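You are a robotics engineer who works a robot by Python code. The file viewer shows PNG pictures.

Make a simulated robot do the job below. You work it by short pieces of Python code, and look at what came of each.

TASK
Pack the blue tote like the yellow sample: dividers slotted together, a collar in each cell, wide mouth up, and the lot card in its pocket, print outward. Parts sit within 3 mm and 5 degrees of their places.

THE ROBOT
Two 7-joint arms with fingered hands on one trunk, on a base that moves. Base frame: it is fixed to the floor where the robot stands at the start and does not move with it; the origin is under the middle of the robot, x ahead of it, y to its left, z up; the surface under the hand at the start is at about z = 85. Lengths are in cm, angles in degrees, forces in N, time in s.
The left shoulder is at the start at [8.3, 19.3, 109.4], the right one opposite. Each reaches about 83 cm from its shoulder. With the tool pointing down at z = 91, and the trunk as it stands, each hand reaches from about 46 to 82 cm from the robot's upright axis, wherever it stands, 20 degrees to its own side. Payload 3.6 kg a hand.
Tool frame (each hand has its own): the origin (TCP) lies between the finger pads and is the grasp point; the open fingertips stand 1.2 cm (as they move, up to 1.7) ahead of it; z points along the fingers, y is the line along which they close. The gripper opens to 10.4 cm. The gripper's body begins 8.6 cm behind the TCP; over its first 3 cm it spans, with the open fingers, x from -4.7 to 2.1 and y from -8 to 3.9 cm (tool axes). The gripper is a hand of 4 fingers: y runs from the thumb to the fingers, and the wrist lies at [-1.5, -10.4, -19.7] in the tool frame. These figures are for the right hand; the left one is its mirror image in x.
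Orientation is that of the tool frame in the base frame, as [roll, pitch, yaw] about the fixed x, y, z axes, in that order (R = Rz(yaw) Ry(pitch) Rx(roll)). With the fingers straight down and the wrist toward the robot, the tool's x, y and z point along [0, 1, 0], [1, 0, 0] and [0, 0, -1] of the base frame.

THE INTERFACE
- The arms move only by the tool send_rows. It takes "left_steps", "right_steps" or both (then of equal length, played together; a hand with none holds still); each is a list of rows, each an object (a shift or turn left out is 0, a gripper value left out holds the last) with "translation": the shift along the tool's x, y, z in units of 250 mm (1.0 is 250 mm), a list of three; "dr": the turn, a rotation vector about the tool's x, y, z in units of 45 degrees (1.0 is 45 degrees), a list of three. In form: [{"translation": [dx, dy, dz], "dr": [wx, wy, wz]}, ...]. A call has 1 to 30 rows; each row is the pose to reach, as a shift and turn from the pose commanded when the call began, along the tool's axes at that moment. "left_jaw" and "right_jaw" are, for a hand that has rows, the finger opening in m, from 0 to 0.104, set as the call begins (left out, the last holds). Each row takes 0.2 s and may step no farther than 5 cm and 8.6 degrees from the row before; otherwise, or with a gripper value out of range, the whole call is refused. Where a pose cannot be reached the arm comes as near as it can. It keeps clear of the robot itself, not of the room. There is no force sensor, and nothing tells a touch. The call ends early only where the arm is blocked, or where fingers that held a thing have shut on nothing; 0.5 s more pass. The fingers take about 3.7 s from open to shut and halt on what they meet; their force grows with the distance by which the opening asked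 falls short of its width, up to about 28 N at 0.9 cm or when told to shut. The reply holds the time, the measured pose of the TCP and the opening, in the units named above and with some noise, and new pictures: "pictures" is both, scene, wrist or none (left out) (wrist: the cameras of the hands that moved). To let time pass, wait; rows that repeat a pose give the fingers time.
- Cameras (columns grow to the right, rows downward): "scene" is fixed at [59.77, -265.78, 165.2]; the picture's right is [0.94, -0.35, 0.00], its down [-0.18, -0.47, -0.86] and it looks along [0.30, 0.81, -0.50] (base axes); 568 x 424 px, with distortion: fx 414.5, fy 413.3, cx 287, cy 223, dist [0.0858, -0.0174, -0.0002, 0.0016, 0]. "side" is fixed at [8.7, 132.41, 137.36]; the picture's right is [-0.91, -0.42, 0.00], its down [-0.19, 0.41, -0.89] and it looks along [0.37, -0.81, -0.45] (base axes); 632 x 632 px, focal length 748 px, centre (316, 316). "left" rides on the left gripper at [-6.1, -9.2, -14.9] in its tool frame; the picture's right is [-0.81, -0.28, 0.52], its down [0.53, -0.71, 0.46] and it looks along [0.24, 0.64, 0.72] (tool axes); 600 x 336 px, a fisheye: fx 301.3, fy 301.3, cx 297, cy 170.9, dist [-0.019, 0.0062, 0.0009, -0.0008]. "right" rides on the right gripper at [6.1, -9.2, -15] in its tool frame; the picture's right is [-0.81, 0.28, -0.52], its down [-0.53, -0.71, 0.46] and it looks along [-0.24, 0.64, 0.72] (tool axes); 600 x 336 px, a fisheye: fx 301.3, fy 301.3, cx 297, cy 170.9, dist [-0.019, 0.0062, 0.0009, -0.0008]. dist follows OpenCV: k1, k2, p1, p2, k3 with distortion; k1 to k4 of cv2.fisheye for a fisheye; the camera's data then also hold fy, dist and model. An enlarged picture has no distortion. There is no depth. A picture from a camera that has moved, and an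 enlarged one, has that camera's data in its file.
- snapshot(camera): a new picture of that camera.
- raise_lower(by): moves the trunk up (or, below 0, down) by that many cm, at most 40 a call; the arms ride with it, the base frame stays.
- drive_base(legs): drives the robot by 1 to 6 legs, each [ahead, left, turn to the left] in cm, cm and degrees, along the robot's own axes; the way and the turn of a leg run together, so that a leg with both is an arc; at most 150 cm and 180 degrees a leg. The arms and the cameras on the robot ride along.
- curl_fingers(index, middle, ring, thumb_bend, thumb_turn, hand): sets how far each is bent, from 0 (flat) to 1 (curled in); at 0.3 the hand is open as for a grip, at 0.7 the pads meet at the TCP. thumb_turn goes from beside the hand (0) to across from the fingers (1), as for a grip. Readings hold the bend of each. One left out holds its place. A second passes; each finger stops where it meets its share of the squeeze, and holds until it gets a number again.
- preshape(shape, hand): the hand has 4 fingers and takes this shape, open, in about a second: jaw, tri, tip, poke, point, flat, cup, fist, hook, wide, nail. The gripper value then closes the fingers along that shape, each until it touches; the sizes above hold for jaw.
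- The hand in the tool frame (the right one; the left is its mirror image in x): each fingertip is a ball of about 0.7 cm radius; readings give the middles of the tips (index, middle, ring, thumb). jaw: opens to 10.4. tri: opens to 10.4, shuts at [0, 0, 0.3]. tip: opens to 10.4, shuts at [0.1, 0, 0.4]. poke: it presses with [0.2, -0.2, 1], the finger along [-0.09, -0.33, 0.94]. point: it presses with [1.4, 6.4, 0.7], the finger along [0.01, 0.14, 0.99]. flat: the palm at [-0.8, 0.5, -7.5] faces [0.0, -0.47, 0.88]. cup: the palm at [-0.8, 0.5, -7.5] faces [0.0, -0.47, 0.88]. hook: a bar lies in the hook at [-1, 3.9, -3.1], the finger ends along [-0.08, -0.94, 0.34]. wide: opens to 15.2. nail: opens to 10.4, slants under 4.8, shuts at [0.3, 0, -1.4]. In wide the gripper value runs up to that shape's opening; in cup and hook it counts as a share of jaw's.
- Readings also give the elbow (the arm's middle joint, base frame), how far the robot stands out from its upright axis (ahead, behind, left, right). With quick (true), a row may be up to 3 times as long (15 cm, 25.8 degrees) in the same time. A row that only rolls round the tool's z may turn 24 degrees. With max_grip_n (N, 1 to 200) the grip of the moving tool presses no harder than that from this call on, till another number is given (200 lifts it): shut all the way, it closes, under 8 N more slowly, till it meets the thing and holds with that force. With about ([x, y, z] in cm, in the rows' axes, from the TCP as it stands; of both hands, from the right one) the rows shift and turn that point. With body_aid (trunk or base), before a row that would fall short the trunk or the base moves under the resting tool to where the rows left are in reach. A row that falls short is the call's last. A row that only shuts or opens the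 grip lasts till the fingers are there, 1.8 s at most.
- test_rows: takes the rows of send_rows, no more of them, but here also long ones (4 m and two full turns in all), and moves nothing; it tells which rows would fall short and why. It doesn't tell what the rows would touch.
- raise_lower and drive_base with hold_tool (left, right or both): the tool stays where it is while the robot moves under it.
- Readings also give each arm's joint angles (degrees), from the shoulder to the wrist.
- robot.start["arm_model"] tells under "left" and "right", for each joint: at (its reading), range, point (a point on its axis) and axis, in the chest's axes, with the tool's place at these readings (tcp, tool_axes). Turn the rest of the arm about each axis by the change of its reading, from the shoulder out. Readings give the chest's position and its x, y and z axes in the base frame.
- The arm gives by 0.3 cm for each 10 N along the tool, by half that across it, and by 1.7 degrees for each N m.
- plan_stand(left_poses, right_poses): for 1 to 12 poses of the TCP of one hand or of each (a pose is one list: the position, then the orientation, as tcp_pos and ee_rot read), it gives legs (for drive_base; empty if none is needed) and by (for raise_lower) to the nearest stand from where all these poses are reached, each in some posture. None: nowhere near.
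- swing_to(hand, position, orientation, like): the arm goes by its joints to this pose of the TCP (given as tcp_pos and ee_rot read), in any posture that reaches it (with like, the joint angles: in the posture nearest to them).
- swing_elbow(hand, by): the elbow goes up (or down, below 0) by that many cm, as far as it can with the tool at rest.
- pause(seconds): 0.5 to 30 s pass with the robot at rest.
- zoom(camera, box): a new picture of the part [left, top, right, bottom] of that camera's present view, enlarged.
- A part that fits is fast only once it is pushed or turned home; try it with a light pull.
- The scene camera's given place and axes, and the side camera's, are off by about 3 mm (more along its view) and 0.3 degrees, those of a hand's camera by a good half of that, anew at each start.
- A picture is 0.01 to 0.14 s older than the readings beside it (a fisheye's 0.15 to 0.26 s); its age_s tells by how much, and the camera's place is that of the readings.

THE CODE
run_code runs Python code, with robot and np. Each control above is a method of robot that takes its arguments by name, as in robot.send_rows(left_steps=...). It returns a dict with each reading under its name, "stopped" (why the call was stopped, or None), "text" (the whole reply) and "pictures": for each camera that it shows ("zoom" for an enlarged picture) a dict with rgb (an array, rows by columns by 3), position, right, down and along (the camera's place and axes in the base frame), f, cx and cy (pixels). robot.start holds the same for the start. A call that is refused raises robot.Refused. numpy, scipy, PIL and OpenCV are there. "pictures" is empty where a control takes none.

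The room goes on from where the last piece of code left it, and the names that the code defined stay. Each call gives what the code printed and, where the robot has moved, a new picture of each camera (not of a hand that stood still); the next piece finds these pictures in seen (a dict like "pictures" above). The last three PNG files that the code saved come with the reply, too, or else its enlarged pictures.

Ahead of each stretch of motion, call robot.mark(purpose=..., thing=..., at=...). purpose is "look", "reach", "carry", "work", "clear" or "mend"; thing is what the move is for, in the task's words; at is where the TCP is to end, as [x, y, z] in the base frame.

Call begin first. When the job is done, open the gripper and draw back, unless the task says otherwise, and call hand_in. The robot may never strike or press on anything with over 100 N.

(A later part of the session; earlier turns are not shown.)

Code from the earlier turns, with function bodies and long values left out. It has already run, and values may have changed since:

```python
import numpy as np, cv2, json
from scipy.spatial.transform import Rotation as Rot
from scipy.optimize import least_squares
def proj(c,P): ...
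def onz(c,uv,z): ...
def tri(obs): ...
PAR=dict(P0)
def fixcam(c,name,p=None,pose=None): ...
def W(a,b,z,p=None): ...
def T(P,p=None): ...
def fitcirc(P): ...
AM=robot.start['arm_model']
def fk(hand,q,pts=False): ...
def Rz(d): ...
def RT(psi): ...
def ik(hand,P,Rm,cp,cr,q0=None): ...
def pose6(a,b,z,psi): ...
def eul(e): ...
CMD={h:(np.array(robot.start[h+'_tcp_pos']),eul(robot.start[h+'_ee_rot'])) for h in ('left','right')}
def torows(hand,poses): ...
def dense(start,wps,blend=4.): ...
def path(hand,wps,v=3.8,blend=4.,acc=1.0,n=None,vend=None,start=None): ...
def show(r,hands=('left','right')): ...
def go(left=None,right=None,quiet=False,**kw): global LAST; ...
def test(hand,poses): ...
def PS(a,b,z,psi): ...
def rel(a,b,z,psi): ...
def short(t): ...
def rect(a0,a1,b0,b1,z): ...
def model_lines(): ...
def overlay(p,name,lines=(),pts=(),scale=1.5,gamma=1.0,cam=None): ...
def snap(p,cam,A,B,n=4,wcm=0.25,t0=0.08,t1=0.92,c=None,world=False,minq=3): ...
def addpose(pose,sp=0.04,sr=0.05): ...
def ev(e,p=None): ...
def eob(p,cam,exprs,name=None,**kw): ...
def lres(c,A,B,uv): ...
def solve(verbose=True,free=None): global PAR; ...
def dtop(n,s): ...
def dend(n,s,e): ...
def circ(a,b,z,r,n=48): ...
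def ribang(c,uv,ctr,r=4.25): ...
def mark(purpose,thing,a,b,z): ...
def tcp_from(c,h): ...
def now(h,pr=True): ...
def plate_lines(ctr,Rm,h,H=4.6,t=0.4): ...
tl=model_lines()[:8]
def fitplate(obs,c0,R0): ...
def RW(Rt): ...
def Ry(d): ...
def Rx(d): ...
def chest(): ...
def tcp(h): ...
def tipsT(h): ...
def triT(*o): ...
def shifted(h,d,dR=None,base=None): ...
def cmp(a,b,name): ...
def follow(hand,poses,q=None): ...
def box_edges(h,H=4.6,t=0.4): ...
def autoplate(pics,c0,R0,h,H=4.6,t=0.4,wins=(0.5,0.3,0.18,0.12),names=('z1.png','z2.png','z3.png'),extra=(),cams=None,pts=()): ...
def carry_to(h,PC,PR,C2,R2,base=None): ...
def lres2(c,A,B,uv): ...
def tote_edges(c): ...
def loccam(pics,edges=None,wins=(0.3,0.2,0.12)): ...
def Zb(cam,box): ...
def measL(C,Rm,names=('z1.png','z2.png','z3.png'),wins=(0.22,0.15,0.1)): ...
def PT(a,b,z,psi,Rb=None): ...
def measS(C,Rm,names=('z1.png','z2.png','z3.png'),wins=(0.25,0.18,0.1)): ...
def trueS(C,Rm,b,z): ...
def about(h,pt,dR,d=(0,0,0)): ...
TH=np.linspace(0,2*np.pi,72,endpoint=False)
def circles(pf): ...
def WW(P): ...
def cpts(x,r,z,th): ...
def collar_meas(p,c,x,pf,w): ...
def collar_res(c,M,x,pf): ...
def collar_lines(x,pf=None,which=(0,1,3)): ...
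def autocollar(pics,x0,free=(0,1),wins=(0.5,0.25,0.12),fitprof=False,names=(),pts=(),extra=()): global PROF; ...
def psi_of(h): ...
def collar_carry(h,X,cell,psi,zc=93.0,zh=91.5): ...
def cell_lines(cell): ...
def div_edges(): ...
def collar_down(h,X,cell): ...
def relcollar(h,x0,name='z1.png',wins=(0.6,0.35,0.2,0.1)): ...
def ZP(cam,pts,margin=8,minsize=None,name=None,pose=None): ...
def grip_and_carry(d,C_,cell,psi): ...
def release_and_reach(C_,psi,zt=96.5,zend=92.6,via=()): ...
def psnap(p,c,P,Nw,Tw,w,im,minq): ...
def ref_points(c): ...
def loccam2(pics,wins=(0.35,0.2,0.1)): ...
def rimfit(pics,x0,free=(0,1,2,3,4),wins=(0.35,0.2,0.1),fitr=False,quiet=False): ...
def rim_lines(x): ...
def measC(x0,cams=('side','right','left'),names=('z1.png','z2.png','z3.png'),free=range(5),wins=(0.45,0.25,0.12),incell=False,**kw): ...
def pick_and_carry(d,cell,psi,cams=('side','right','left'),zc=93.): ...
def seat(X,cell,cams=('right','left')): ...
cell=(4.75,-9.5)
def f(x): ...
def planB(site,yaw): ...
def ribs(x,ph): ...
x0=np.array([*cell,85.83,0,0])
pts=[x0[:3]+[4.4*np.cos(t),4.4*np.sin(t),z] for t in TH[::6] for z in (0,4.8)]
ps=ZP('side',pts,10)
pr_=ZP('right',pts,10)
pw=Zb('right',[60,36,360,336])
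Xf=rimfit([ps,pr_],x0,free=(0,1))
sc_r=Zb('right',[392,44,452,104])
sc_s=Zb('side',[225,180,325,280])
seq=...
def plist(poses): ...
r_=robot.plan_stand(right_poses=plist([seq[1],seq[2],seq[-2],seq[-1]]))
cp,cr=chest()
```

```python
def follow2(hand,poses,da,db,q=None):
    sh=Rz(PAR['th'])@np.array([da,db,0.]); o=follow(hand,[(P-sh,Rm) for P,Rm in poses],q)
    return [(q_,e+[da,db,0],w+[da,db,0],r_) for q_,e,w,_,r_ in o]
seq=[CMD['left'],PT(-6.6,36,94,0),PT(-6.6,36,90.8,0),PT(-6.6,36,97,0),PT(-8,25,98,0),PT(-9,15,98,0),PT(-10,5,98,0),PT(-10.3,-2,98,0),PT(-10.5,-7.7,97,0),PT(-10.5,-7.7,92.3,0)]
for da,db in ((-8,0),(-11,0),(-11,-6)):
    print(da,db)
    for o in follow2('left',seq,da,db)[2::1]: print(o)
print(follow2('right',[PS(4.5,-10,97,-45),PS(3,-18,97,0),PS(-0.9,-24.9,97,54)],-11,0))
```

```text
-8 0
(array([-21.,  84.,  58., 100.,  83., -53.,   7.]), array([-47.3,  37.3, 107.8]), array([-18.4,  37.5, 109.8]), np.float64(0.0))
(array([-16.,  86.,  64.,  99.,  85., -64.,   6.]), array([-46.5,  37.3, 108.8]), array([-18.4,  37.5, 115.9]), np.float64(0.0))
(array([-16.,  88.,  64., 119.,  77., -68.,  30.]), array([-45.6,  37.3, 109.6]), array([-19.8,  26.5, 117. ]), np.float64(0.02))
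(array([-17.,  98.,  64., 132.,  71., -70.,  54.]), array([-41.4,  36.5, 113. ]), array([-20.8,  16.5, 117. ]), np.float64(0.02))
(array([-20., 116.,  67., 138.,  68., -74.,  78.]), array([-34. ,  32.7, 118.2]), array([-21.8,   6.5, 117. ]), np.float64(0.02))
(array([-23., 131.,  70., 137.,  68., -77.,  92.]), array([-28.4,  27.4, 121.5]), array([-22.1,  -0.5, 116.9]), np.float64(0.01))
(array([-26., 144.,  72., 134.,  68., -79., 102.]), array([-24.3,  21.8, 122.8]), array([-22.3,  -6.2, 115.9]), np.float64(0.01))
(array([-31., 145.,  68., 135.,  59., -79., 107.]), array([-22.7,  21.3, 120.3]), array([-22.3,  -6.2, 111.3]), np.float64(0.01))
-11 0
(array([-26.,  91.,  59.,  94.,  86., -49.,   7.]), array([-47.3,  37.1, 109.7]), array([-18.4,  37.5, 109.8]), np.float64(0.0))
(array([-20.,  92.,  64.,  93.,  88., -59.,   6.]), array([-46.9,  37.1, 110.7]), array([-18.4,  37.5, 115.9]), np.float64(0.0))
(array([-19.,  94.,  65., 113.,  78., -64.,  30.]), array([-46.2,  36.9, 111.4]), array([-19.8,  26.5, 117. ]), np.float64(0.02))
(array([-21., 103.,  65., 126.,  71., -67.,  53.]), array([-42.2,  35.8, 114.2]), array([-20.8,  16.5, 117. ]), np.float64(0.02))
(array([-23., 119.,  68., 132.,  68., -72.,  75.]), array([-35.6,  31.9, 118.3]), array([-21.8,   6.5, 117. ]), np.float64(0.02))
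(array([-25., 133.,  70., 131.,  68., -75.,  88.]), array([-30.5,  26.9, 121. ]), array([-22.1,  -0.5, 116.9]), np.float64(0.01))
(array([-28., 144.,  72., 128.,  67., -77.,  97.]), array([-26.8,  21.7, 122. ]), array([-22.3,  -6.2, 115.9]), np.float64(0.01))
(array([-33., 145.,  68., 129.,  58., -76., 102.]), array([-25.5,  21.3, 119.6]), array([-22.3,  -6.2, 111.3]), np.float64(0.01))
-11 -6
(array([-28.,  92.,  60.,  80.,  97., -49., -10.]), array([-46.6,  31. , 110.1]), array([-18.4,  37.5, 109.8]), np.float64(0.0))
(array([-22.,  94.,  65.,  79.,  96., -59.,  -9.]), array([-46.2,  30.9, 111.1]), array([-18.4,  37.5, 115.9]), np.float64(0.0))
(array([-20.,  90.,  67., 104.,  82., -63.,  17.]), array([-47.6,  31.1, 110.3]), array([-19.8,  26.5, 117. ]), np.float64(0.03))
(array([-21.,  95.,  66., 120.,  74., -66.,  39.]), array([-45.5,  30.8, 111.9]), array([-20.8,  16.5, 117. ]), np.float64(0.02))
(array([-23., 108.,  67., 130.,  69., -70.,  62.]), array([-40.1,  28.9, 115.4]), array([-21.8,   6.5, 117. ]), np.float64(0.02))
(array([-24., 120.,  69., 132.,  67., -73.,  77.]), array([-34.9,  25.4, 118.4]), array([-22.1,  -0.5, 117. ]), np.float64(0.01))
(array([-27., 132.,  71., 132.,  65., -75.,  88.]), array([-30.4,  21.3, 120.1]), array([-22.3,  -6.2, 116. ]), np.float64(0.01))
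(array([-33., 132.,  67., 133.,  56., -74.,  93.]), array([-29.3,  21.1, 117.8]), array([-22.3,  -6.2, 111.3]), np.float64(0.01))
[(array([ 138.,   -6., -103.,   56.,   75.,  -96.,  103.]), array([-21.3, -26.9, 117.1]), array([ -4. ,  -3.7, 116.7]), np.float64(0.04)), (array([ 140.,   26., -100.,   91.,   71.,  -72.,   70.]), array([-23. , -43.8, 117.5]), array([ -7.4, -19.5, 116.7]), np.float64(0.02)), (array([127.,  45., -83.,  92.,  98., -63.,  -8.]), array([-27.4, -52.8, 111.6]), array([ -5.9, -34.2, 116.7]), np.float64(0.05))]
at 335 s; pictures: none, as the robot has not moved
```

```python
pr=path('right',[shifted('right',[0,0,8]),PS(9.5,-18,103,54)],blend=[(3.5,8)],v=4.2,acc=0.65)
t_=short(test('right',pr)); print(len(pr),t_)
print([(T(q[0]).round(1)) for q in pr[:7]])
if t_.startswith('every'):
    mark('clear','collar',9.5,-18,103)
    r=go(right=[CMD['right']],right_jaw=0.089,quiet=True); ft=r['right_fingertips']; print('released',ft[0][1]-ft[3][1],r['right_opening'])
    if ft[0][1]-ft[3][1]>9.85:
        r=go(right=pr)
        if not r['stopped']:
            mark('reach','lot card',-6.6,36,90.9)
            r=robot.drive_base(legs=[[-10,-8,0]],hold_tool='left'); LAST=r; print(r['text'][-500:]); show(r)
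```

```text
21 every row is in reach
[array([ 4.6, -9.8, 90.3]), array([ 4.6, -9.8, 91.4]), array([ 4.6, -9.8, 93.1]), array([ 4.6, -9.8, 95.5]), array([  4.8, -10.1,  97.4]), array([  5.1, -10.7,  98.4]), array([  5.5, -11.3,  98.8])]
released 9.829999999999998 9.28
at 337 s; pictures: scene, right, side
```

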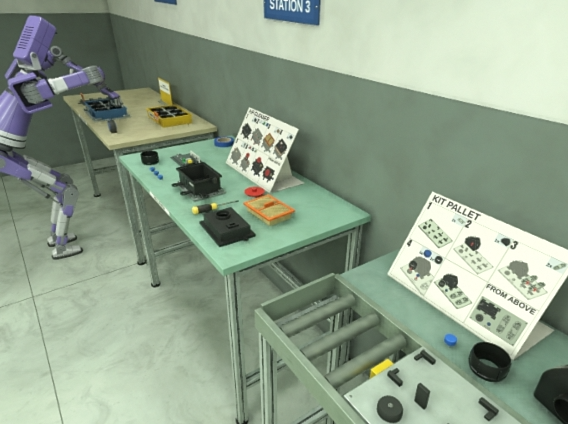

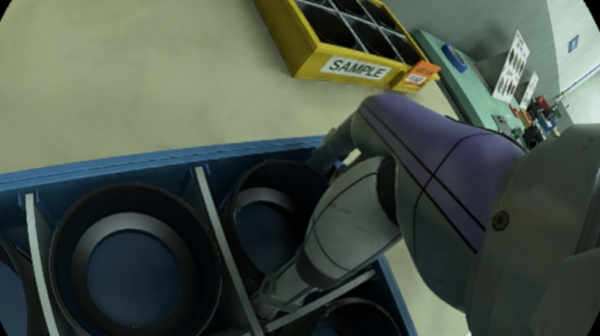

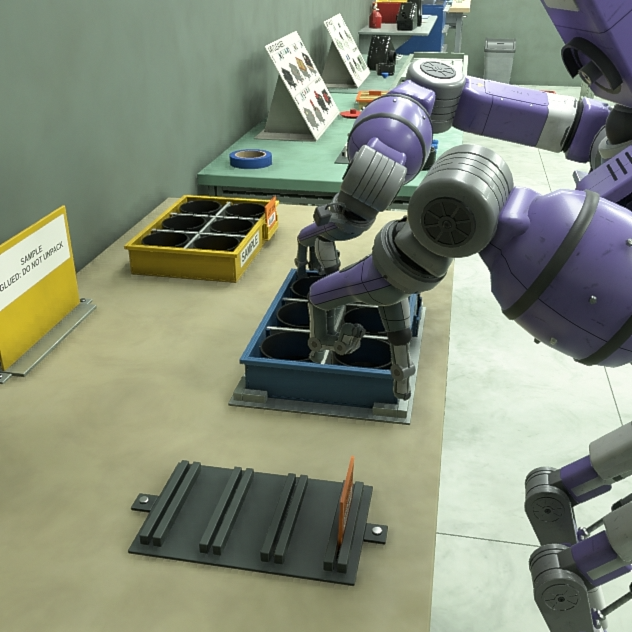

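```python
show(LAST,['right']); print(LAST['right_bend'])
x0=np.array([*cell,85.83,0,0])
ps=Zb('side',[270,215,370,315]); pr_=Zb('right',[190,120,406,336])
pw=Zb('right',[60,36,360,336]); loccam2([pr_,pw,Zb('right',[260,200,420,336]),Zb('right',[0,150,230,336])],wins=(0.5,0.35,0.2,0.1))
X=rimfit([ps,pr_],x0,free=range(5)); Xf=rimfit([ps,pr_],x0,free=(0,1))
for p,n in ((ps,'z1.png'),(pr_,'z2.png')): overlay(p,n,rim_lines(Xf)+div_edges(),gamma=0.6,pts=list(tipsT('right')))
p3=Zb('scene',[100,88,130,115]); overlay(p3,'z3.png',gamma=0.8)
```

```text
t 336.7 stopped None chest [7.41, 22.71, 110.6]
  right tcp(T) [ 4.62 -9.74 89.78] rot [  0.2   0.5 -45. ] err [ 0.01  0.02 -0.07] [0.49 0.21 0.01] open 9.28 q [135.5, 2.7, -104.1, 90.3, 74.7, -100.4, 130.0] 
    tips [[0.02, 4.77, 0.42], [-0.76, -0.28, -5.11], [-2.43, -0.65, -5.91], [0.0, -5.06, 0.41]] elbow [ -9.6 -31.6 115.5]
[0.38, 0.95, 0.97, 0.33, 0.98]
cam corr [-0.32 -0.09  0.08 -0.22 -0.1  -0.21] med 0.014 302
rim: base [ 4.91 -9.39 85.83] top ctr [ 4.75 -9.36] tilt [-0.4 -2. ] r 3.93 med 0.014 72
rim: base [ 4.79 -9.47 85.83] top ctr [ 4.79 -9.47] tilt [0. 0.] r 3.93 med 0.016 66
at 337 s; pictures: z1.png, z2.png, z3.png
```

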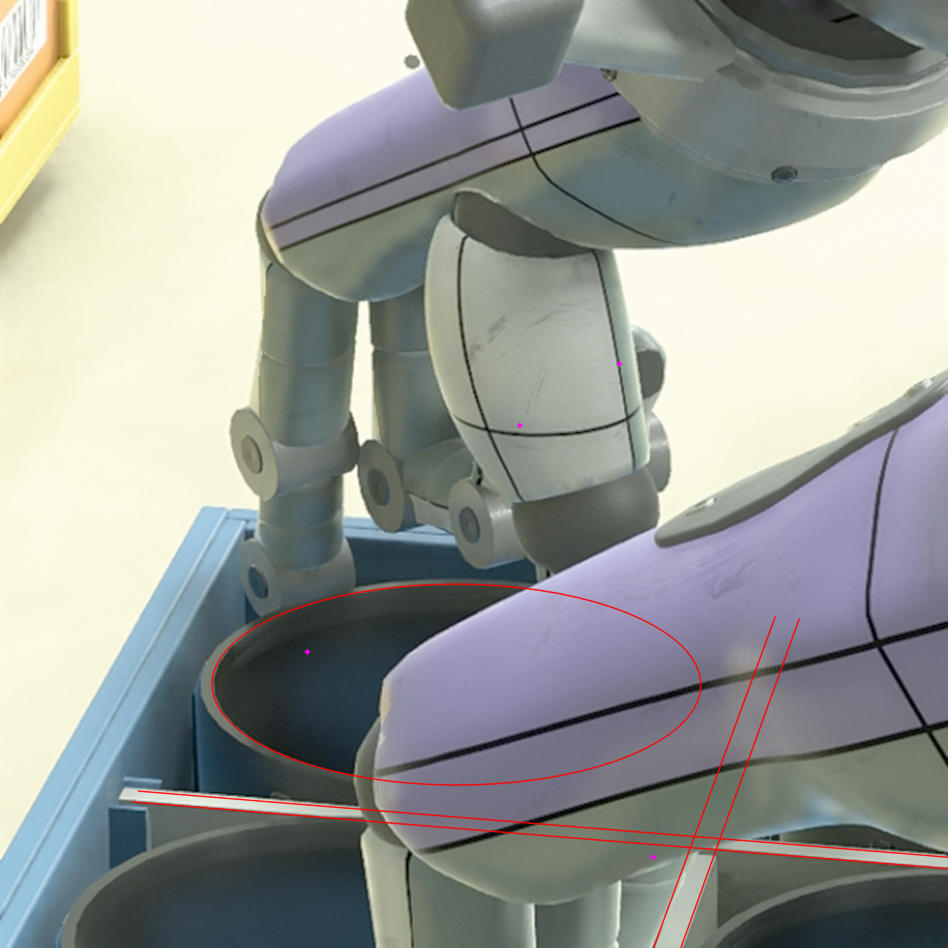

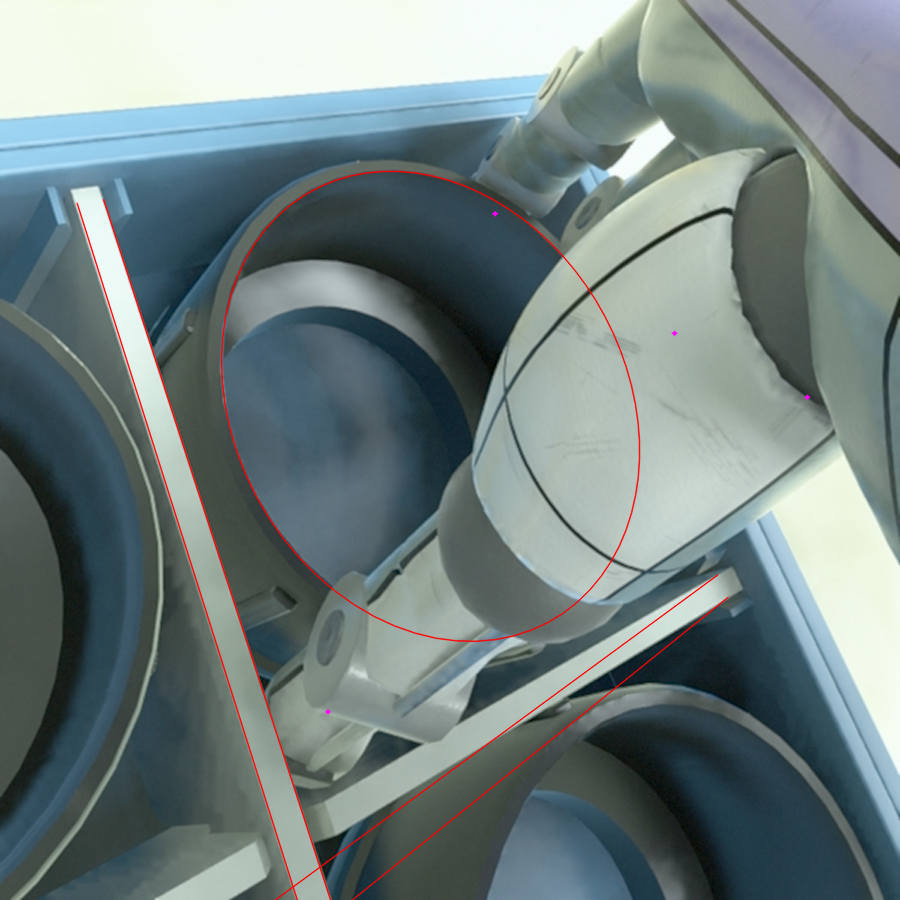

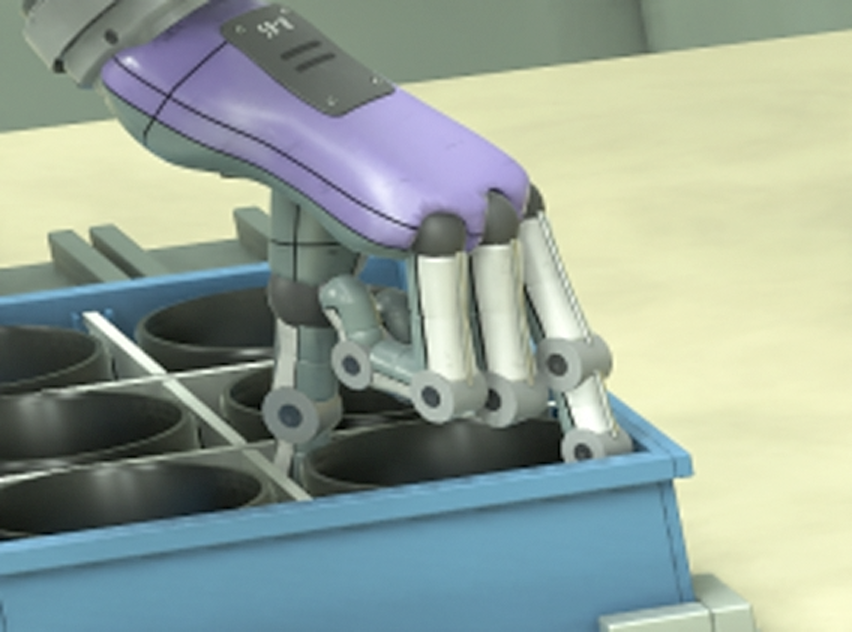

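```python
r=go(right=pr)
x0=np.array([*cell,85.83,0,0]); pts=[x0[:3]+[4.4*np.cos(t),4.4*np.sin(t),z] for t in TH[::6] for z in (0,4.8)]
ps=ZP('side',pts,10); Xf=rimfit([ps],x0,free=(0,1)); overlay(ps,'z1.png',rim_lines(Xf)+div_edges(),gamma=0.7,scale=1)
```

```text
t 341.3 stopped None chest [7.37, 22.75, 110.54]
  right tcp(T) [  9.52 -18.2  102.63] rot [ 0.4 -0.5 53.8] err [ 0.02 -0.2  -0.37] [ 0.64  0.03 -0.19] open 9.02 q [134.7, 36.0, -83.3, 89.1, 99.5, -66.2, 0.6] 
    tips [[0.06, 5.14, 0.43], [-0.77, -0.4, -4.8], [-2.55, -0.64, -5.52], [0.05, -5.17, 0.36]] elbow [-14.  -48.8 114.9]
rim: base [ 4.57 -9.29 85.83] top ctr [ 4.57 -9.29] tilt [0. 0.] r 3.93 med 0.002 38
at 341 s; pictures: scene, right, side, z1.png
```

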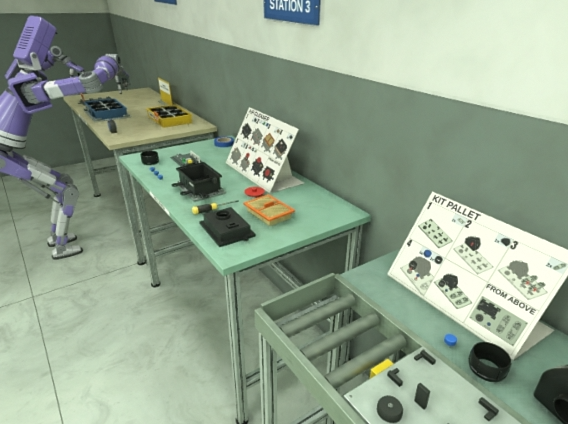

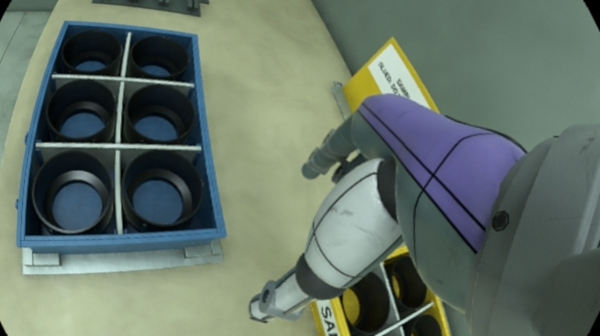

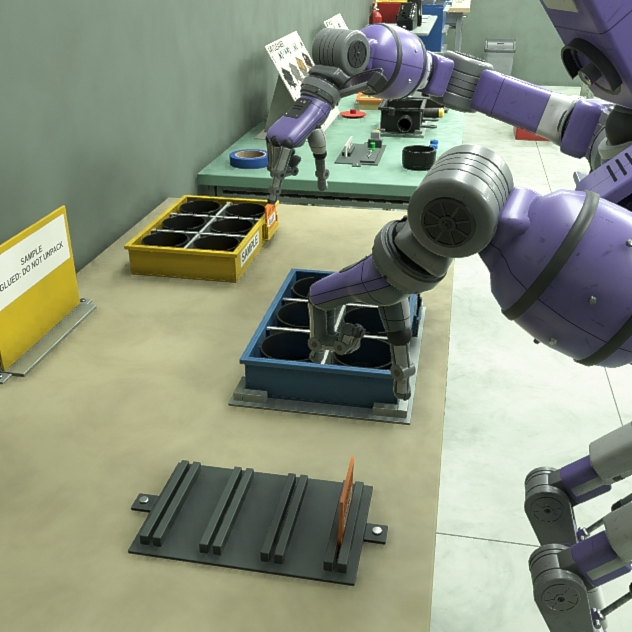

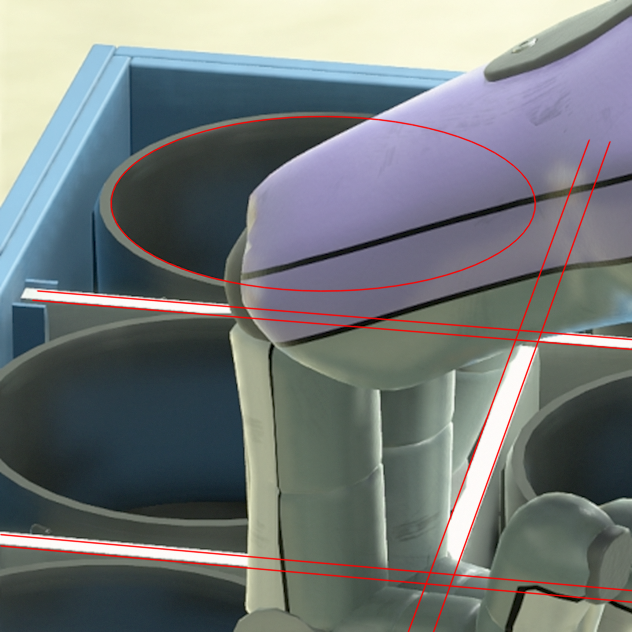

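```python
cells=[(a,b) for a in (-4.75,4.75) for b in (-9.5,0,9.5)]
def cellpics(cam):
    o=[]
    for c in cells:
        pts=[np.array([*c,90.6])+[5*np.cos(t),5*np.sin(t),0] for t in TH[::6]]; o.append(ZP(cam,pts,8))
    return o
PR6=cellpics('right'); pall=Zb('right',[5,15,250,260]); loccam2(PR6+[pall],wins=(0.5,0.35,0.2,0.1))
L=[]
for c,p in zip(cells,PR6):
    x=rimfit([p],[*c,85.83,0,0],free=(0,1)); print('   off',(x[:2]-c).round(2),np.hypot(*(x[:2]-c)).round(2)); L+=rim_lines(x)
overlay(pall,'z1.png',L+tl+div_edges(),gamma=0.6); overlay(PR6[3],'z2.png',L+tl+div_edges(),gamma=0.6); overlay(PR6[0],'z3.png',L+tl+div_edges(),gamma=0.6)
```

```text
cam corr [ 0.15 -0.19  0.19 -0.09 -0.26  0.39] med 0.017 815
rim: base [-4.71 -9.56 85.83] top ctr [-4.71 -9.56] tilt [0. 0.] r 3.93 med 0.005 74
   off [ 0.04 -0.06] 0.07
rim: base [-4.57  0.22 85.83] top ctr [-4.57  0.22] tilt [0. 0.] r 3.93 med 0.022 41
   off [0.18 0.22] 0.28
rim: base [-4.86  9.5  85.83] top ctr [-4.86  9.5 ] tilt [0. 0.] r 3.93 med 0.013 66
   off [-0.11 -0.  ] 0.11
rim: base [ 4.58 -9.29 85.83] top ctr [ 4.58 -9.29] tilt [0. 0.] r 3.93 med 0.006 73
   off [-0.17  0.21] 0.27
rim: base [ 4.76  0.12 85.83] top ctr [4.76 0.12] tilt [0. 0.] r 3.93 med 0.027 48
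   off [0.01 0.12] 0.12
rim: base [ 4.64  9.51 85.83] top ctr [4.64 9.51] tilt [0. 0.] r 3.93 med 0.009 69
   off [-0.11  0.01] 0.11
at 341 s; pictures: z1.png, z2.png, z3.png
```

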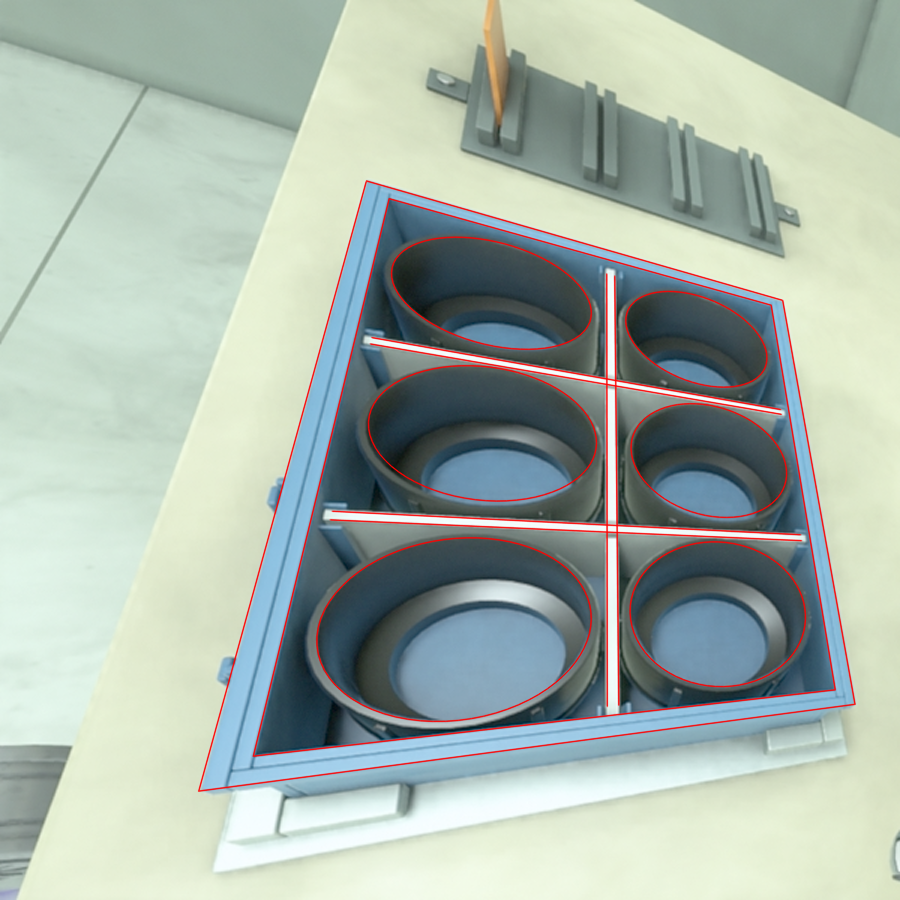

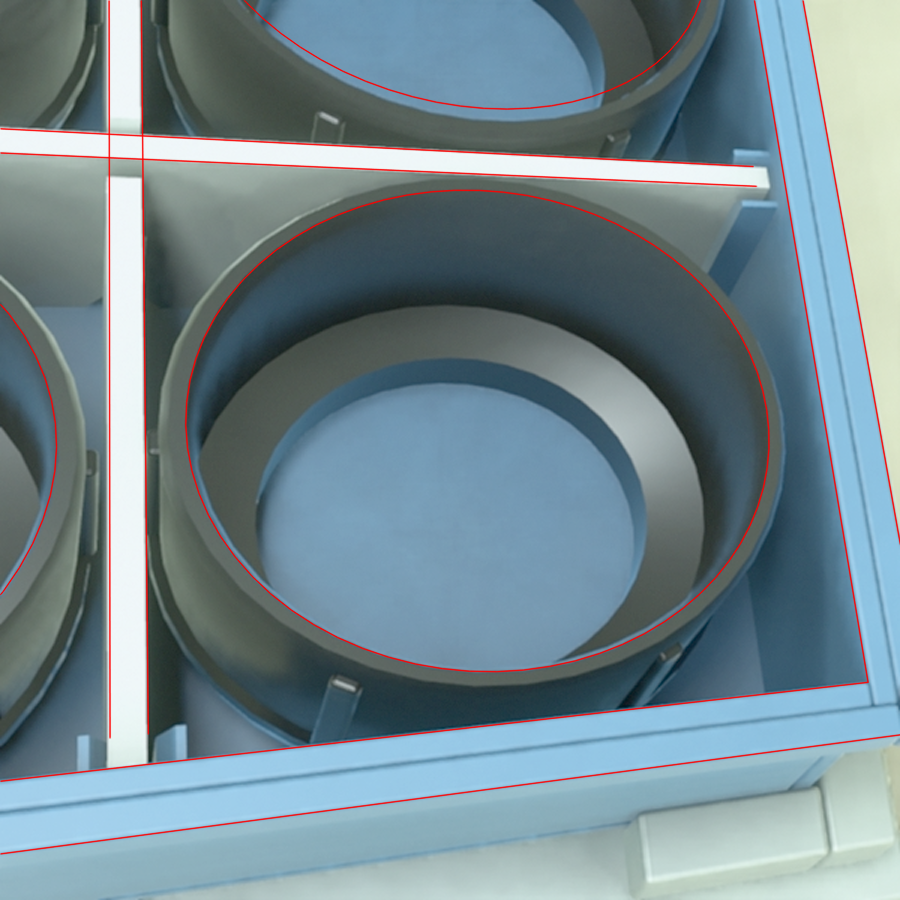

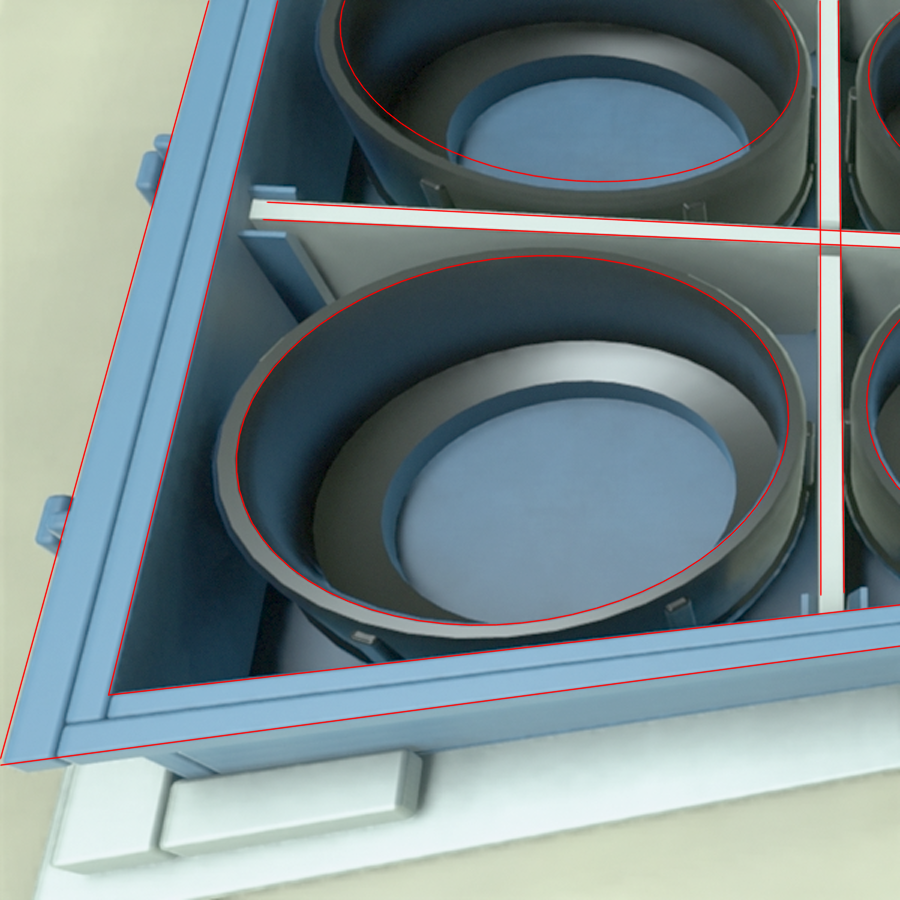

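```python
def holefit(p,x0,wins=(0.4,0.2,0.1),r=2.91,z=0.0,fitr=False):
    c=fixcam(p,p['cam']); x=np.r_[np.array(x0,float)[:5],r]; A=Rz(PAR['th'])
    N=-np.c_[np.cos(TH),np.sin(TH),0*TH]@A.T; Tg=np.c_[-np.sin(TH),np.cos(TH),0*TH]@A.T
    v=(W(*x[:3])-c['position']); v[2]=0; v/=np.linalg.norm(v); sel=np.where(-N@v>0.15)[0]; free=[0,1]+([5] if fitr else [])
    for w in wins:
        j,uv,n=psnap(p,c,cpts(x,x[5],z,TH[sel]),N[sel],Tg[sel],w,p['rgb'][...,2].astype(float),1.5)
        def f(v):
            y=x.copy(); y[free]=v; return ((proj(c,cpts(y,y[5],z,TH[sel][j]))-uv)*n).sum(1)
        s=least_squares(f,x[free],loss='cauchy',f_scale=w/5); x[free]=s.x
    print('hole',x[:2].round(2),'r',x[5].round(2),'med',np.median(np.abs(s.fun)).round(3),len(s.fun)); return x[:5]
L=[]
for c,p in zip(cells,PR6):
    xh=holefit(p,[*c,85.83,0,0]); x=rimfit([p],xh,free=(0,1),wins=(0.12,0.08)); print('   off',(x[:2]-c).round(2),np.hypot(*(x[:2]-c)).round(2)); L+=rim_lines(x)
overlay(PR6[1],'z1.png',L+tl+div_edges(),gamma=0.6); overlay(PR6[4],'z2.png',L+tl+div_edges(),gamma=0.6)
```

```text
hole [-4.73 -9.57] r 2.91 med 0.004 26
rim: base [-4.71 -9.56 85.83] top ctr [-4.71 -9.56] tilt [0. 0.] r 3.93 med 0.005 73
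   off [ 0.04 -0.06] 0.07
hole [-4.65  0.  ] r 2.91 med 0.004 28
rim: base [-4.63  0.   85.83] top ctr [-4.63  0.  ] tilt [0. 0.] r 3.93 med 0.007 58
   off [0.12 0.  ] 0.12
hole [-4.88  9.51] r 2.91 med 0.002 22
rim: base [-4.86  9.5  85.83] top ctr [-4.86  9.5 ] tilt [0. 0.] r 3.93 med 0.012 62
   off [-0.11  0.  ] 0.11
hole [ 4.56 -9.29] r 2.91 med 0.005 30
rim: base [ 4.58 -9.29 85.83] top ctr [ 4.58 -9.29] tilt [0. 0.] r 3.93 med 0.005 69
   off [-0.17  0.21] 0.27
hole [ 4.78 -0.09] r 2.91 med 0.004 29
rim: base [ 4.81 -0.1  85.83] top ctr [ 4.81 -0.1 ] tilt [0. 0.] r 3.93 med 0.006 63
   off [ 0.06 -0.1 ] 0.11
hole [4.61 9.52] r 2.91 med 0.003 24
rim: base [ 4.64  9.51 85.83] top ctr [4.64 9.51] tilt [0. 0.] r 3.93 med 0.009 67
   off [-0.11  0.01] 0.11
at 341 s; pictures: z1.png, z2.png
```

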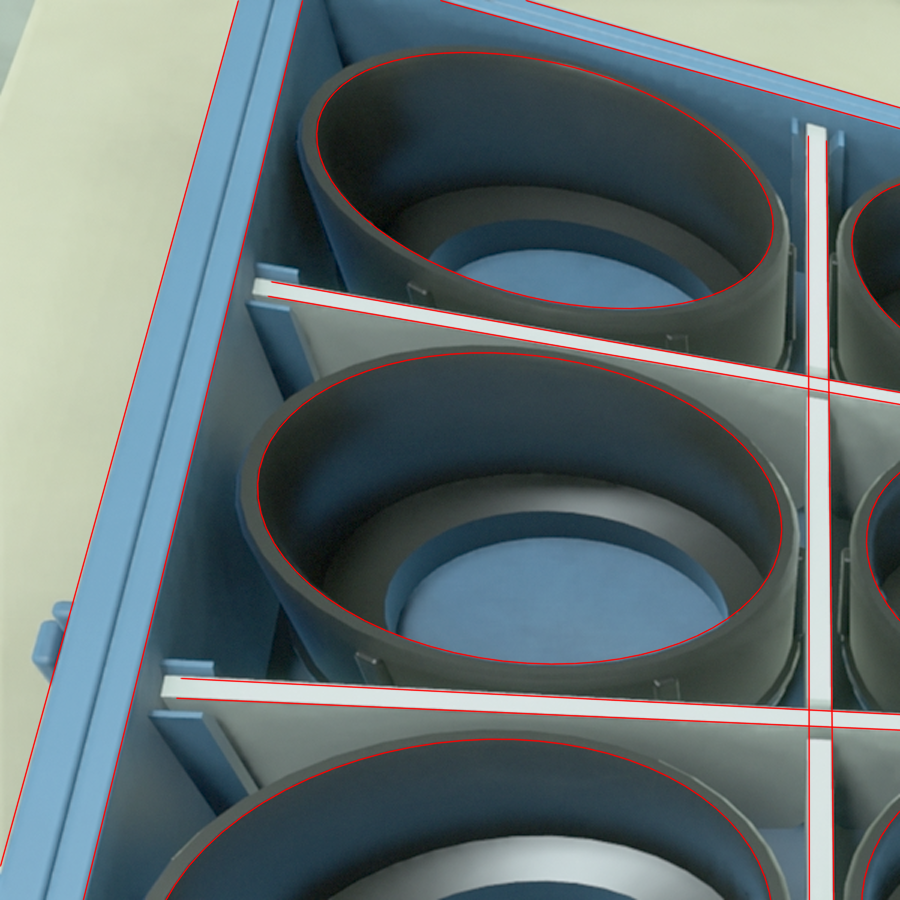

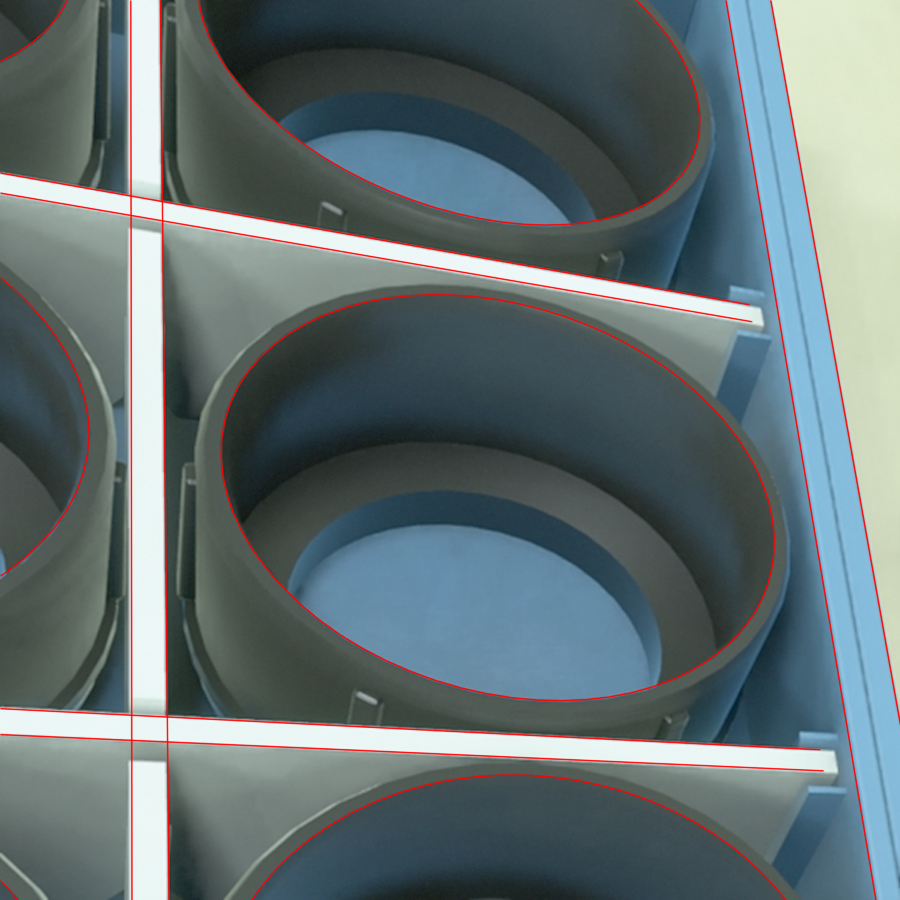

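```python
u=np.array([0.65,-0.76]); ey=np.array([np.cos(np.radians(54)),np.sin(np.radians(54))])
t0=np.array([4.57,-9.29])+2.55*u-5.14*ey
p=path('right',[PS(*t0,94.5,54),PS(*t0,90.3,54)],blend=[(5,2.8)],v=3.2,acc=0.55)
t_=short(test('right',p)); print(len(p),t_)
mark('mend','collar',*(t0+0.95*u),90.3)
r=go(right=p)
def lookB(n1='z1.png',n2='z2.png'):
    c=(4.75,-9.5); pts=[np.array([*c,90.6])+[5*np.cos(t),5*np.sin(t),0] for t in TH[::6]]
    p=ZP('right',pts,8); loccam2([p,Zb('right',[0,0,300,300]),Zb('right',[130,0,350,200])],wins=(0.5,0.35,0.2,0.1)); ps=ZP('side',pts,8)
    xh=holefit(p,[4.65,-9.38,85.83,0,0]); x=rimfit([p],xh,free=(0,1),wins=(0.2,0.1)); xs=rimfit([ps],x,free=(0,1),wins=(0.2,0.1))
    overlay(p,n1,rim_lines(x)+tl,gamma=0.6,pts=[tipsT('right')[0]]); overlay(ps,n2,rim_lines(xs),gamma=0.6,pts=[tipsT('right')[0]]); print('tip',tipsT('right')[0].round(2)); return p,ps,x
pb,psb,xb=lookB()
```

```text
11 every row is in reach
t 343.9 stopped None chest [7.26, 22.7, 110.78]
  right tcp(T) [  3.12 -15.43  90.27] rot [ 0.4 -0.4 53.8] err [-0.09 -0.05 -0.03] [ 0.56  0.09 -0.19] open 9.02 q [124.9, 40.7, -92.4, 110.3, 79.7, -52.6, 19.5] 
    tips [[0.06, 5.14, 0.43], [-0.77, -0.4, -4.8], [-2.55, -0.64, -5.52], [0.05, -5.17, 0.36]] elbow [-14.7 -50.8 110.8]
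cam corr [ 0.27 -0.06  0.18  0.13 -0.35  0.08] med 0.016 442
hole [ 4.56 -9.28] r 2.91 med 0.003 31
rim: base [ 4.58 -9.29 85.83] top ctr [ 4.58 -9.29] tilt [0. 0.] r 3.93 med 0.006 56
rim: base [ 4.57 -9.29 85.83] top ctr [ 4.57 -9.29] tilt [0. 0.] r 3.93 med 0.002 36
tip [  6.1  -11.24  89.88]
at 344 s; pictures: scene, right, side, z1.png, z2.png
```

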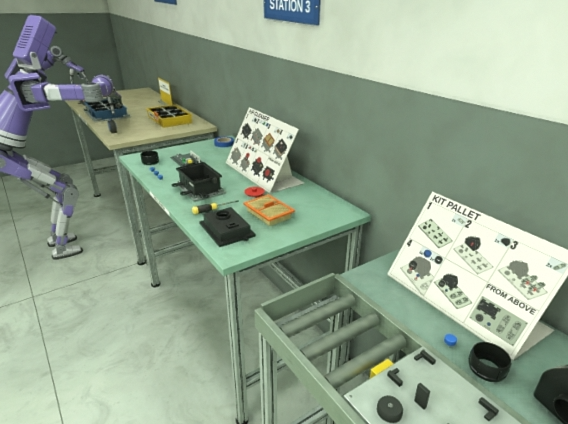

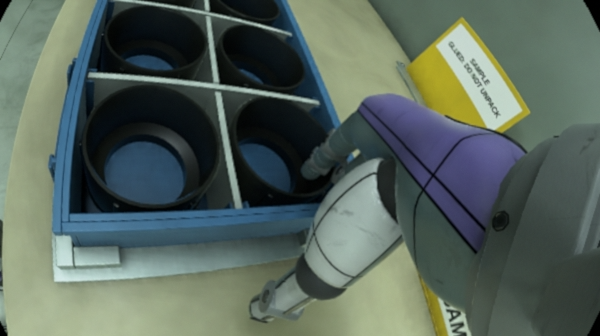

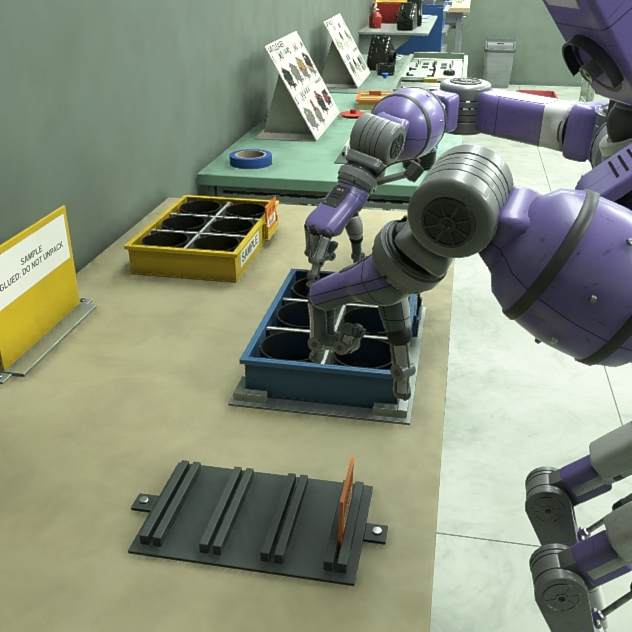

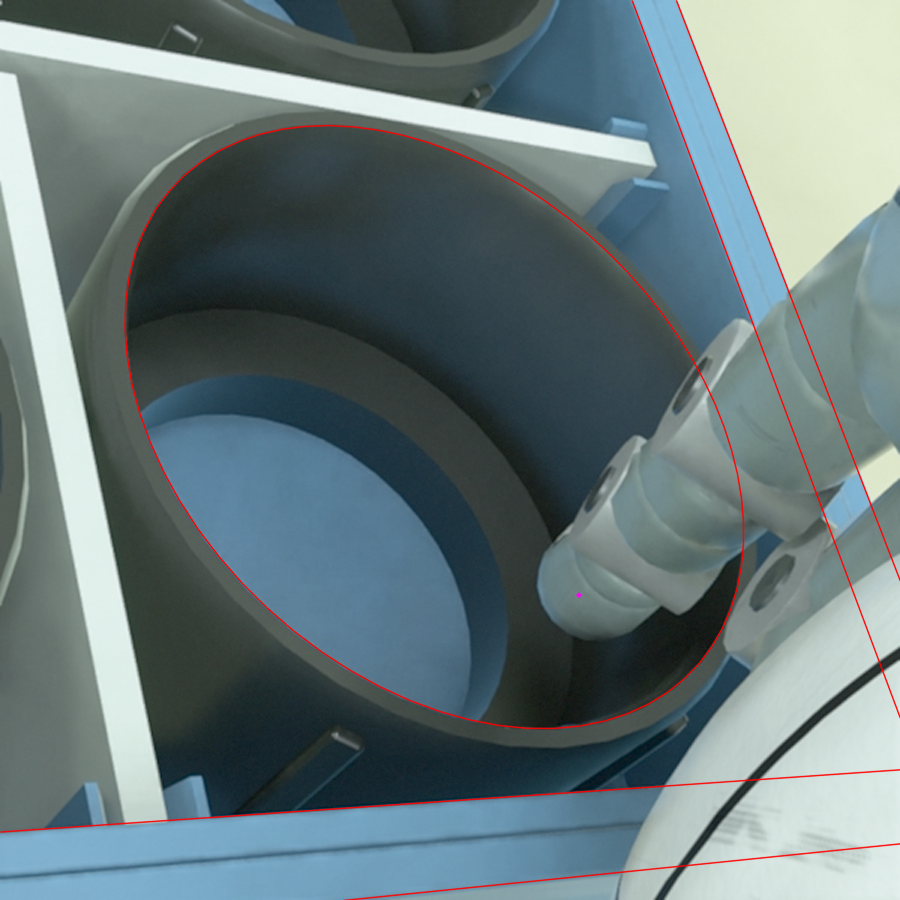

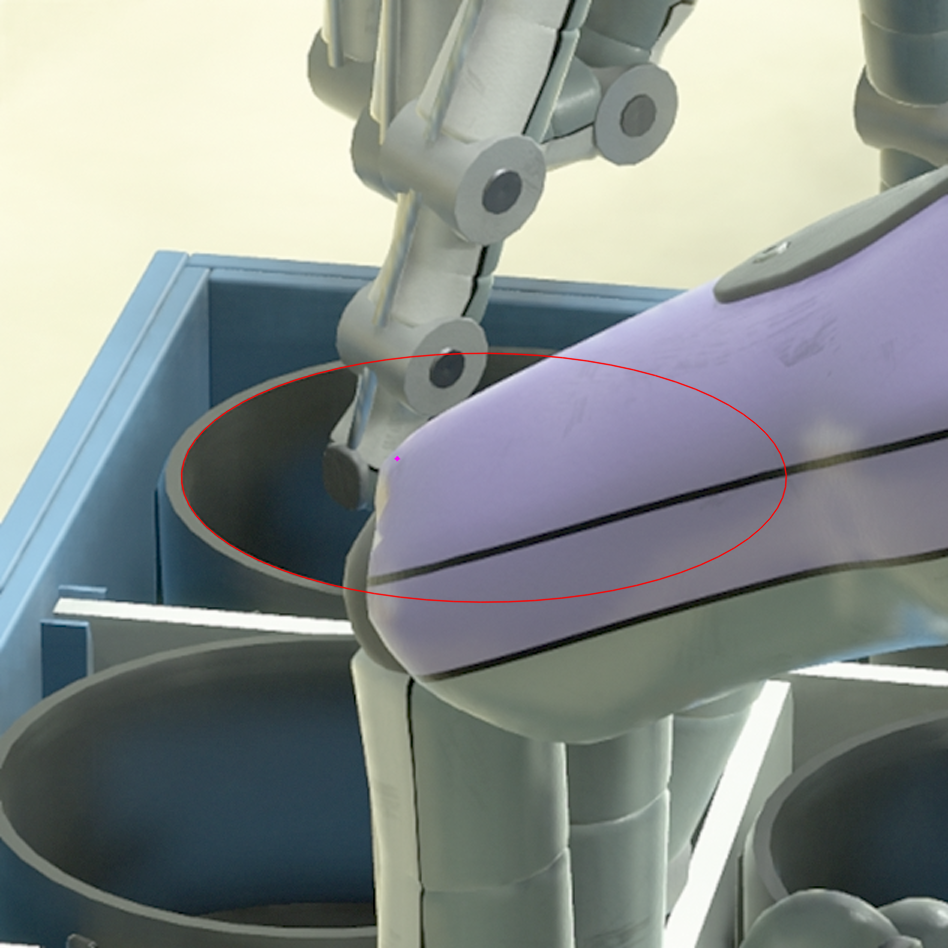

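```python
ball=T(onz(fixcam(pb,'right'),np.array([596,582])/1.5,89.88)); print(ball)
goal=np.array([4.75,-9.5])+3.23*u; d=goal-ball[:2]; print(d)
if np.linalg.norm(d)<1.2:
    r=go(right=path('right',[shifted('right',[d[0],d[1],0])],v=0.3,acc=0.15))
    pb,psb,xb=lookB()
```

```text
[  6.406 -11.07   89.88 ]
[ 0.444 -0.884]
t 345.1 stopped None chest [7.26, 22.7, 110.78]
  right tcp(T) [  3.71 -16.22  90.33] rot [ 0.4 -0.5 53.8] err [0.06 0.05 0.03] [ 0.64  0.03 -0.19] open 9.02 q [124.6, 41.5, -92.1, 109.4, 80.9, -52.4, 17.2] 
    tips [[0.06, 5.14, 0.43], [-0.77, -0.4, -4.8], [-2.55, -0.64, -5.52], [0.05, -5.17, 0.36]] elbow [-15.1 -51.2 110.8]
cam corr [-0.08 -0.1   0.09  0.06 -0.34 -0.01] med 0.014 455
hole [ 4.6  -9.33] r 2.91 med 0.003 30
rim: base [ 4.61 -9.33 85.83] top ctr [ 4.61 -9.33] tilt [0. 0.] r 3.93 med 0.012 56
rim: base [ 4.71 -9.44 85.83] top ctr [ 4.71 -9.44] tilt [0. 0.] r 3.93 med 0.002 33
tip [  6.69 -12.04  89.95]
at 345 s; pictures: scene, right, side, z1.png, z2.png
```

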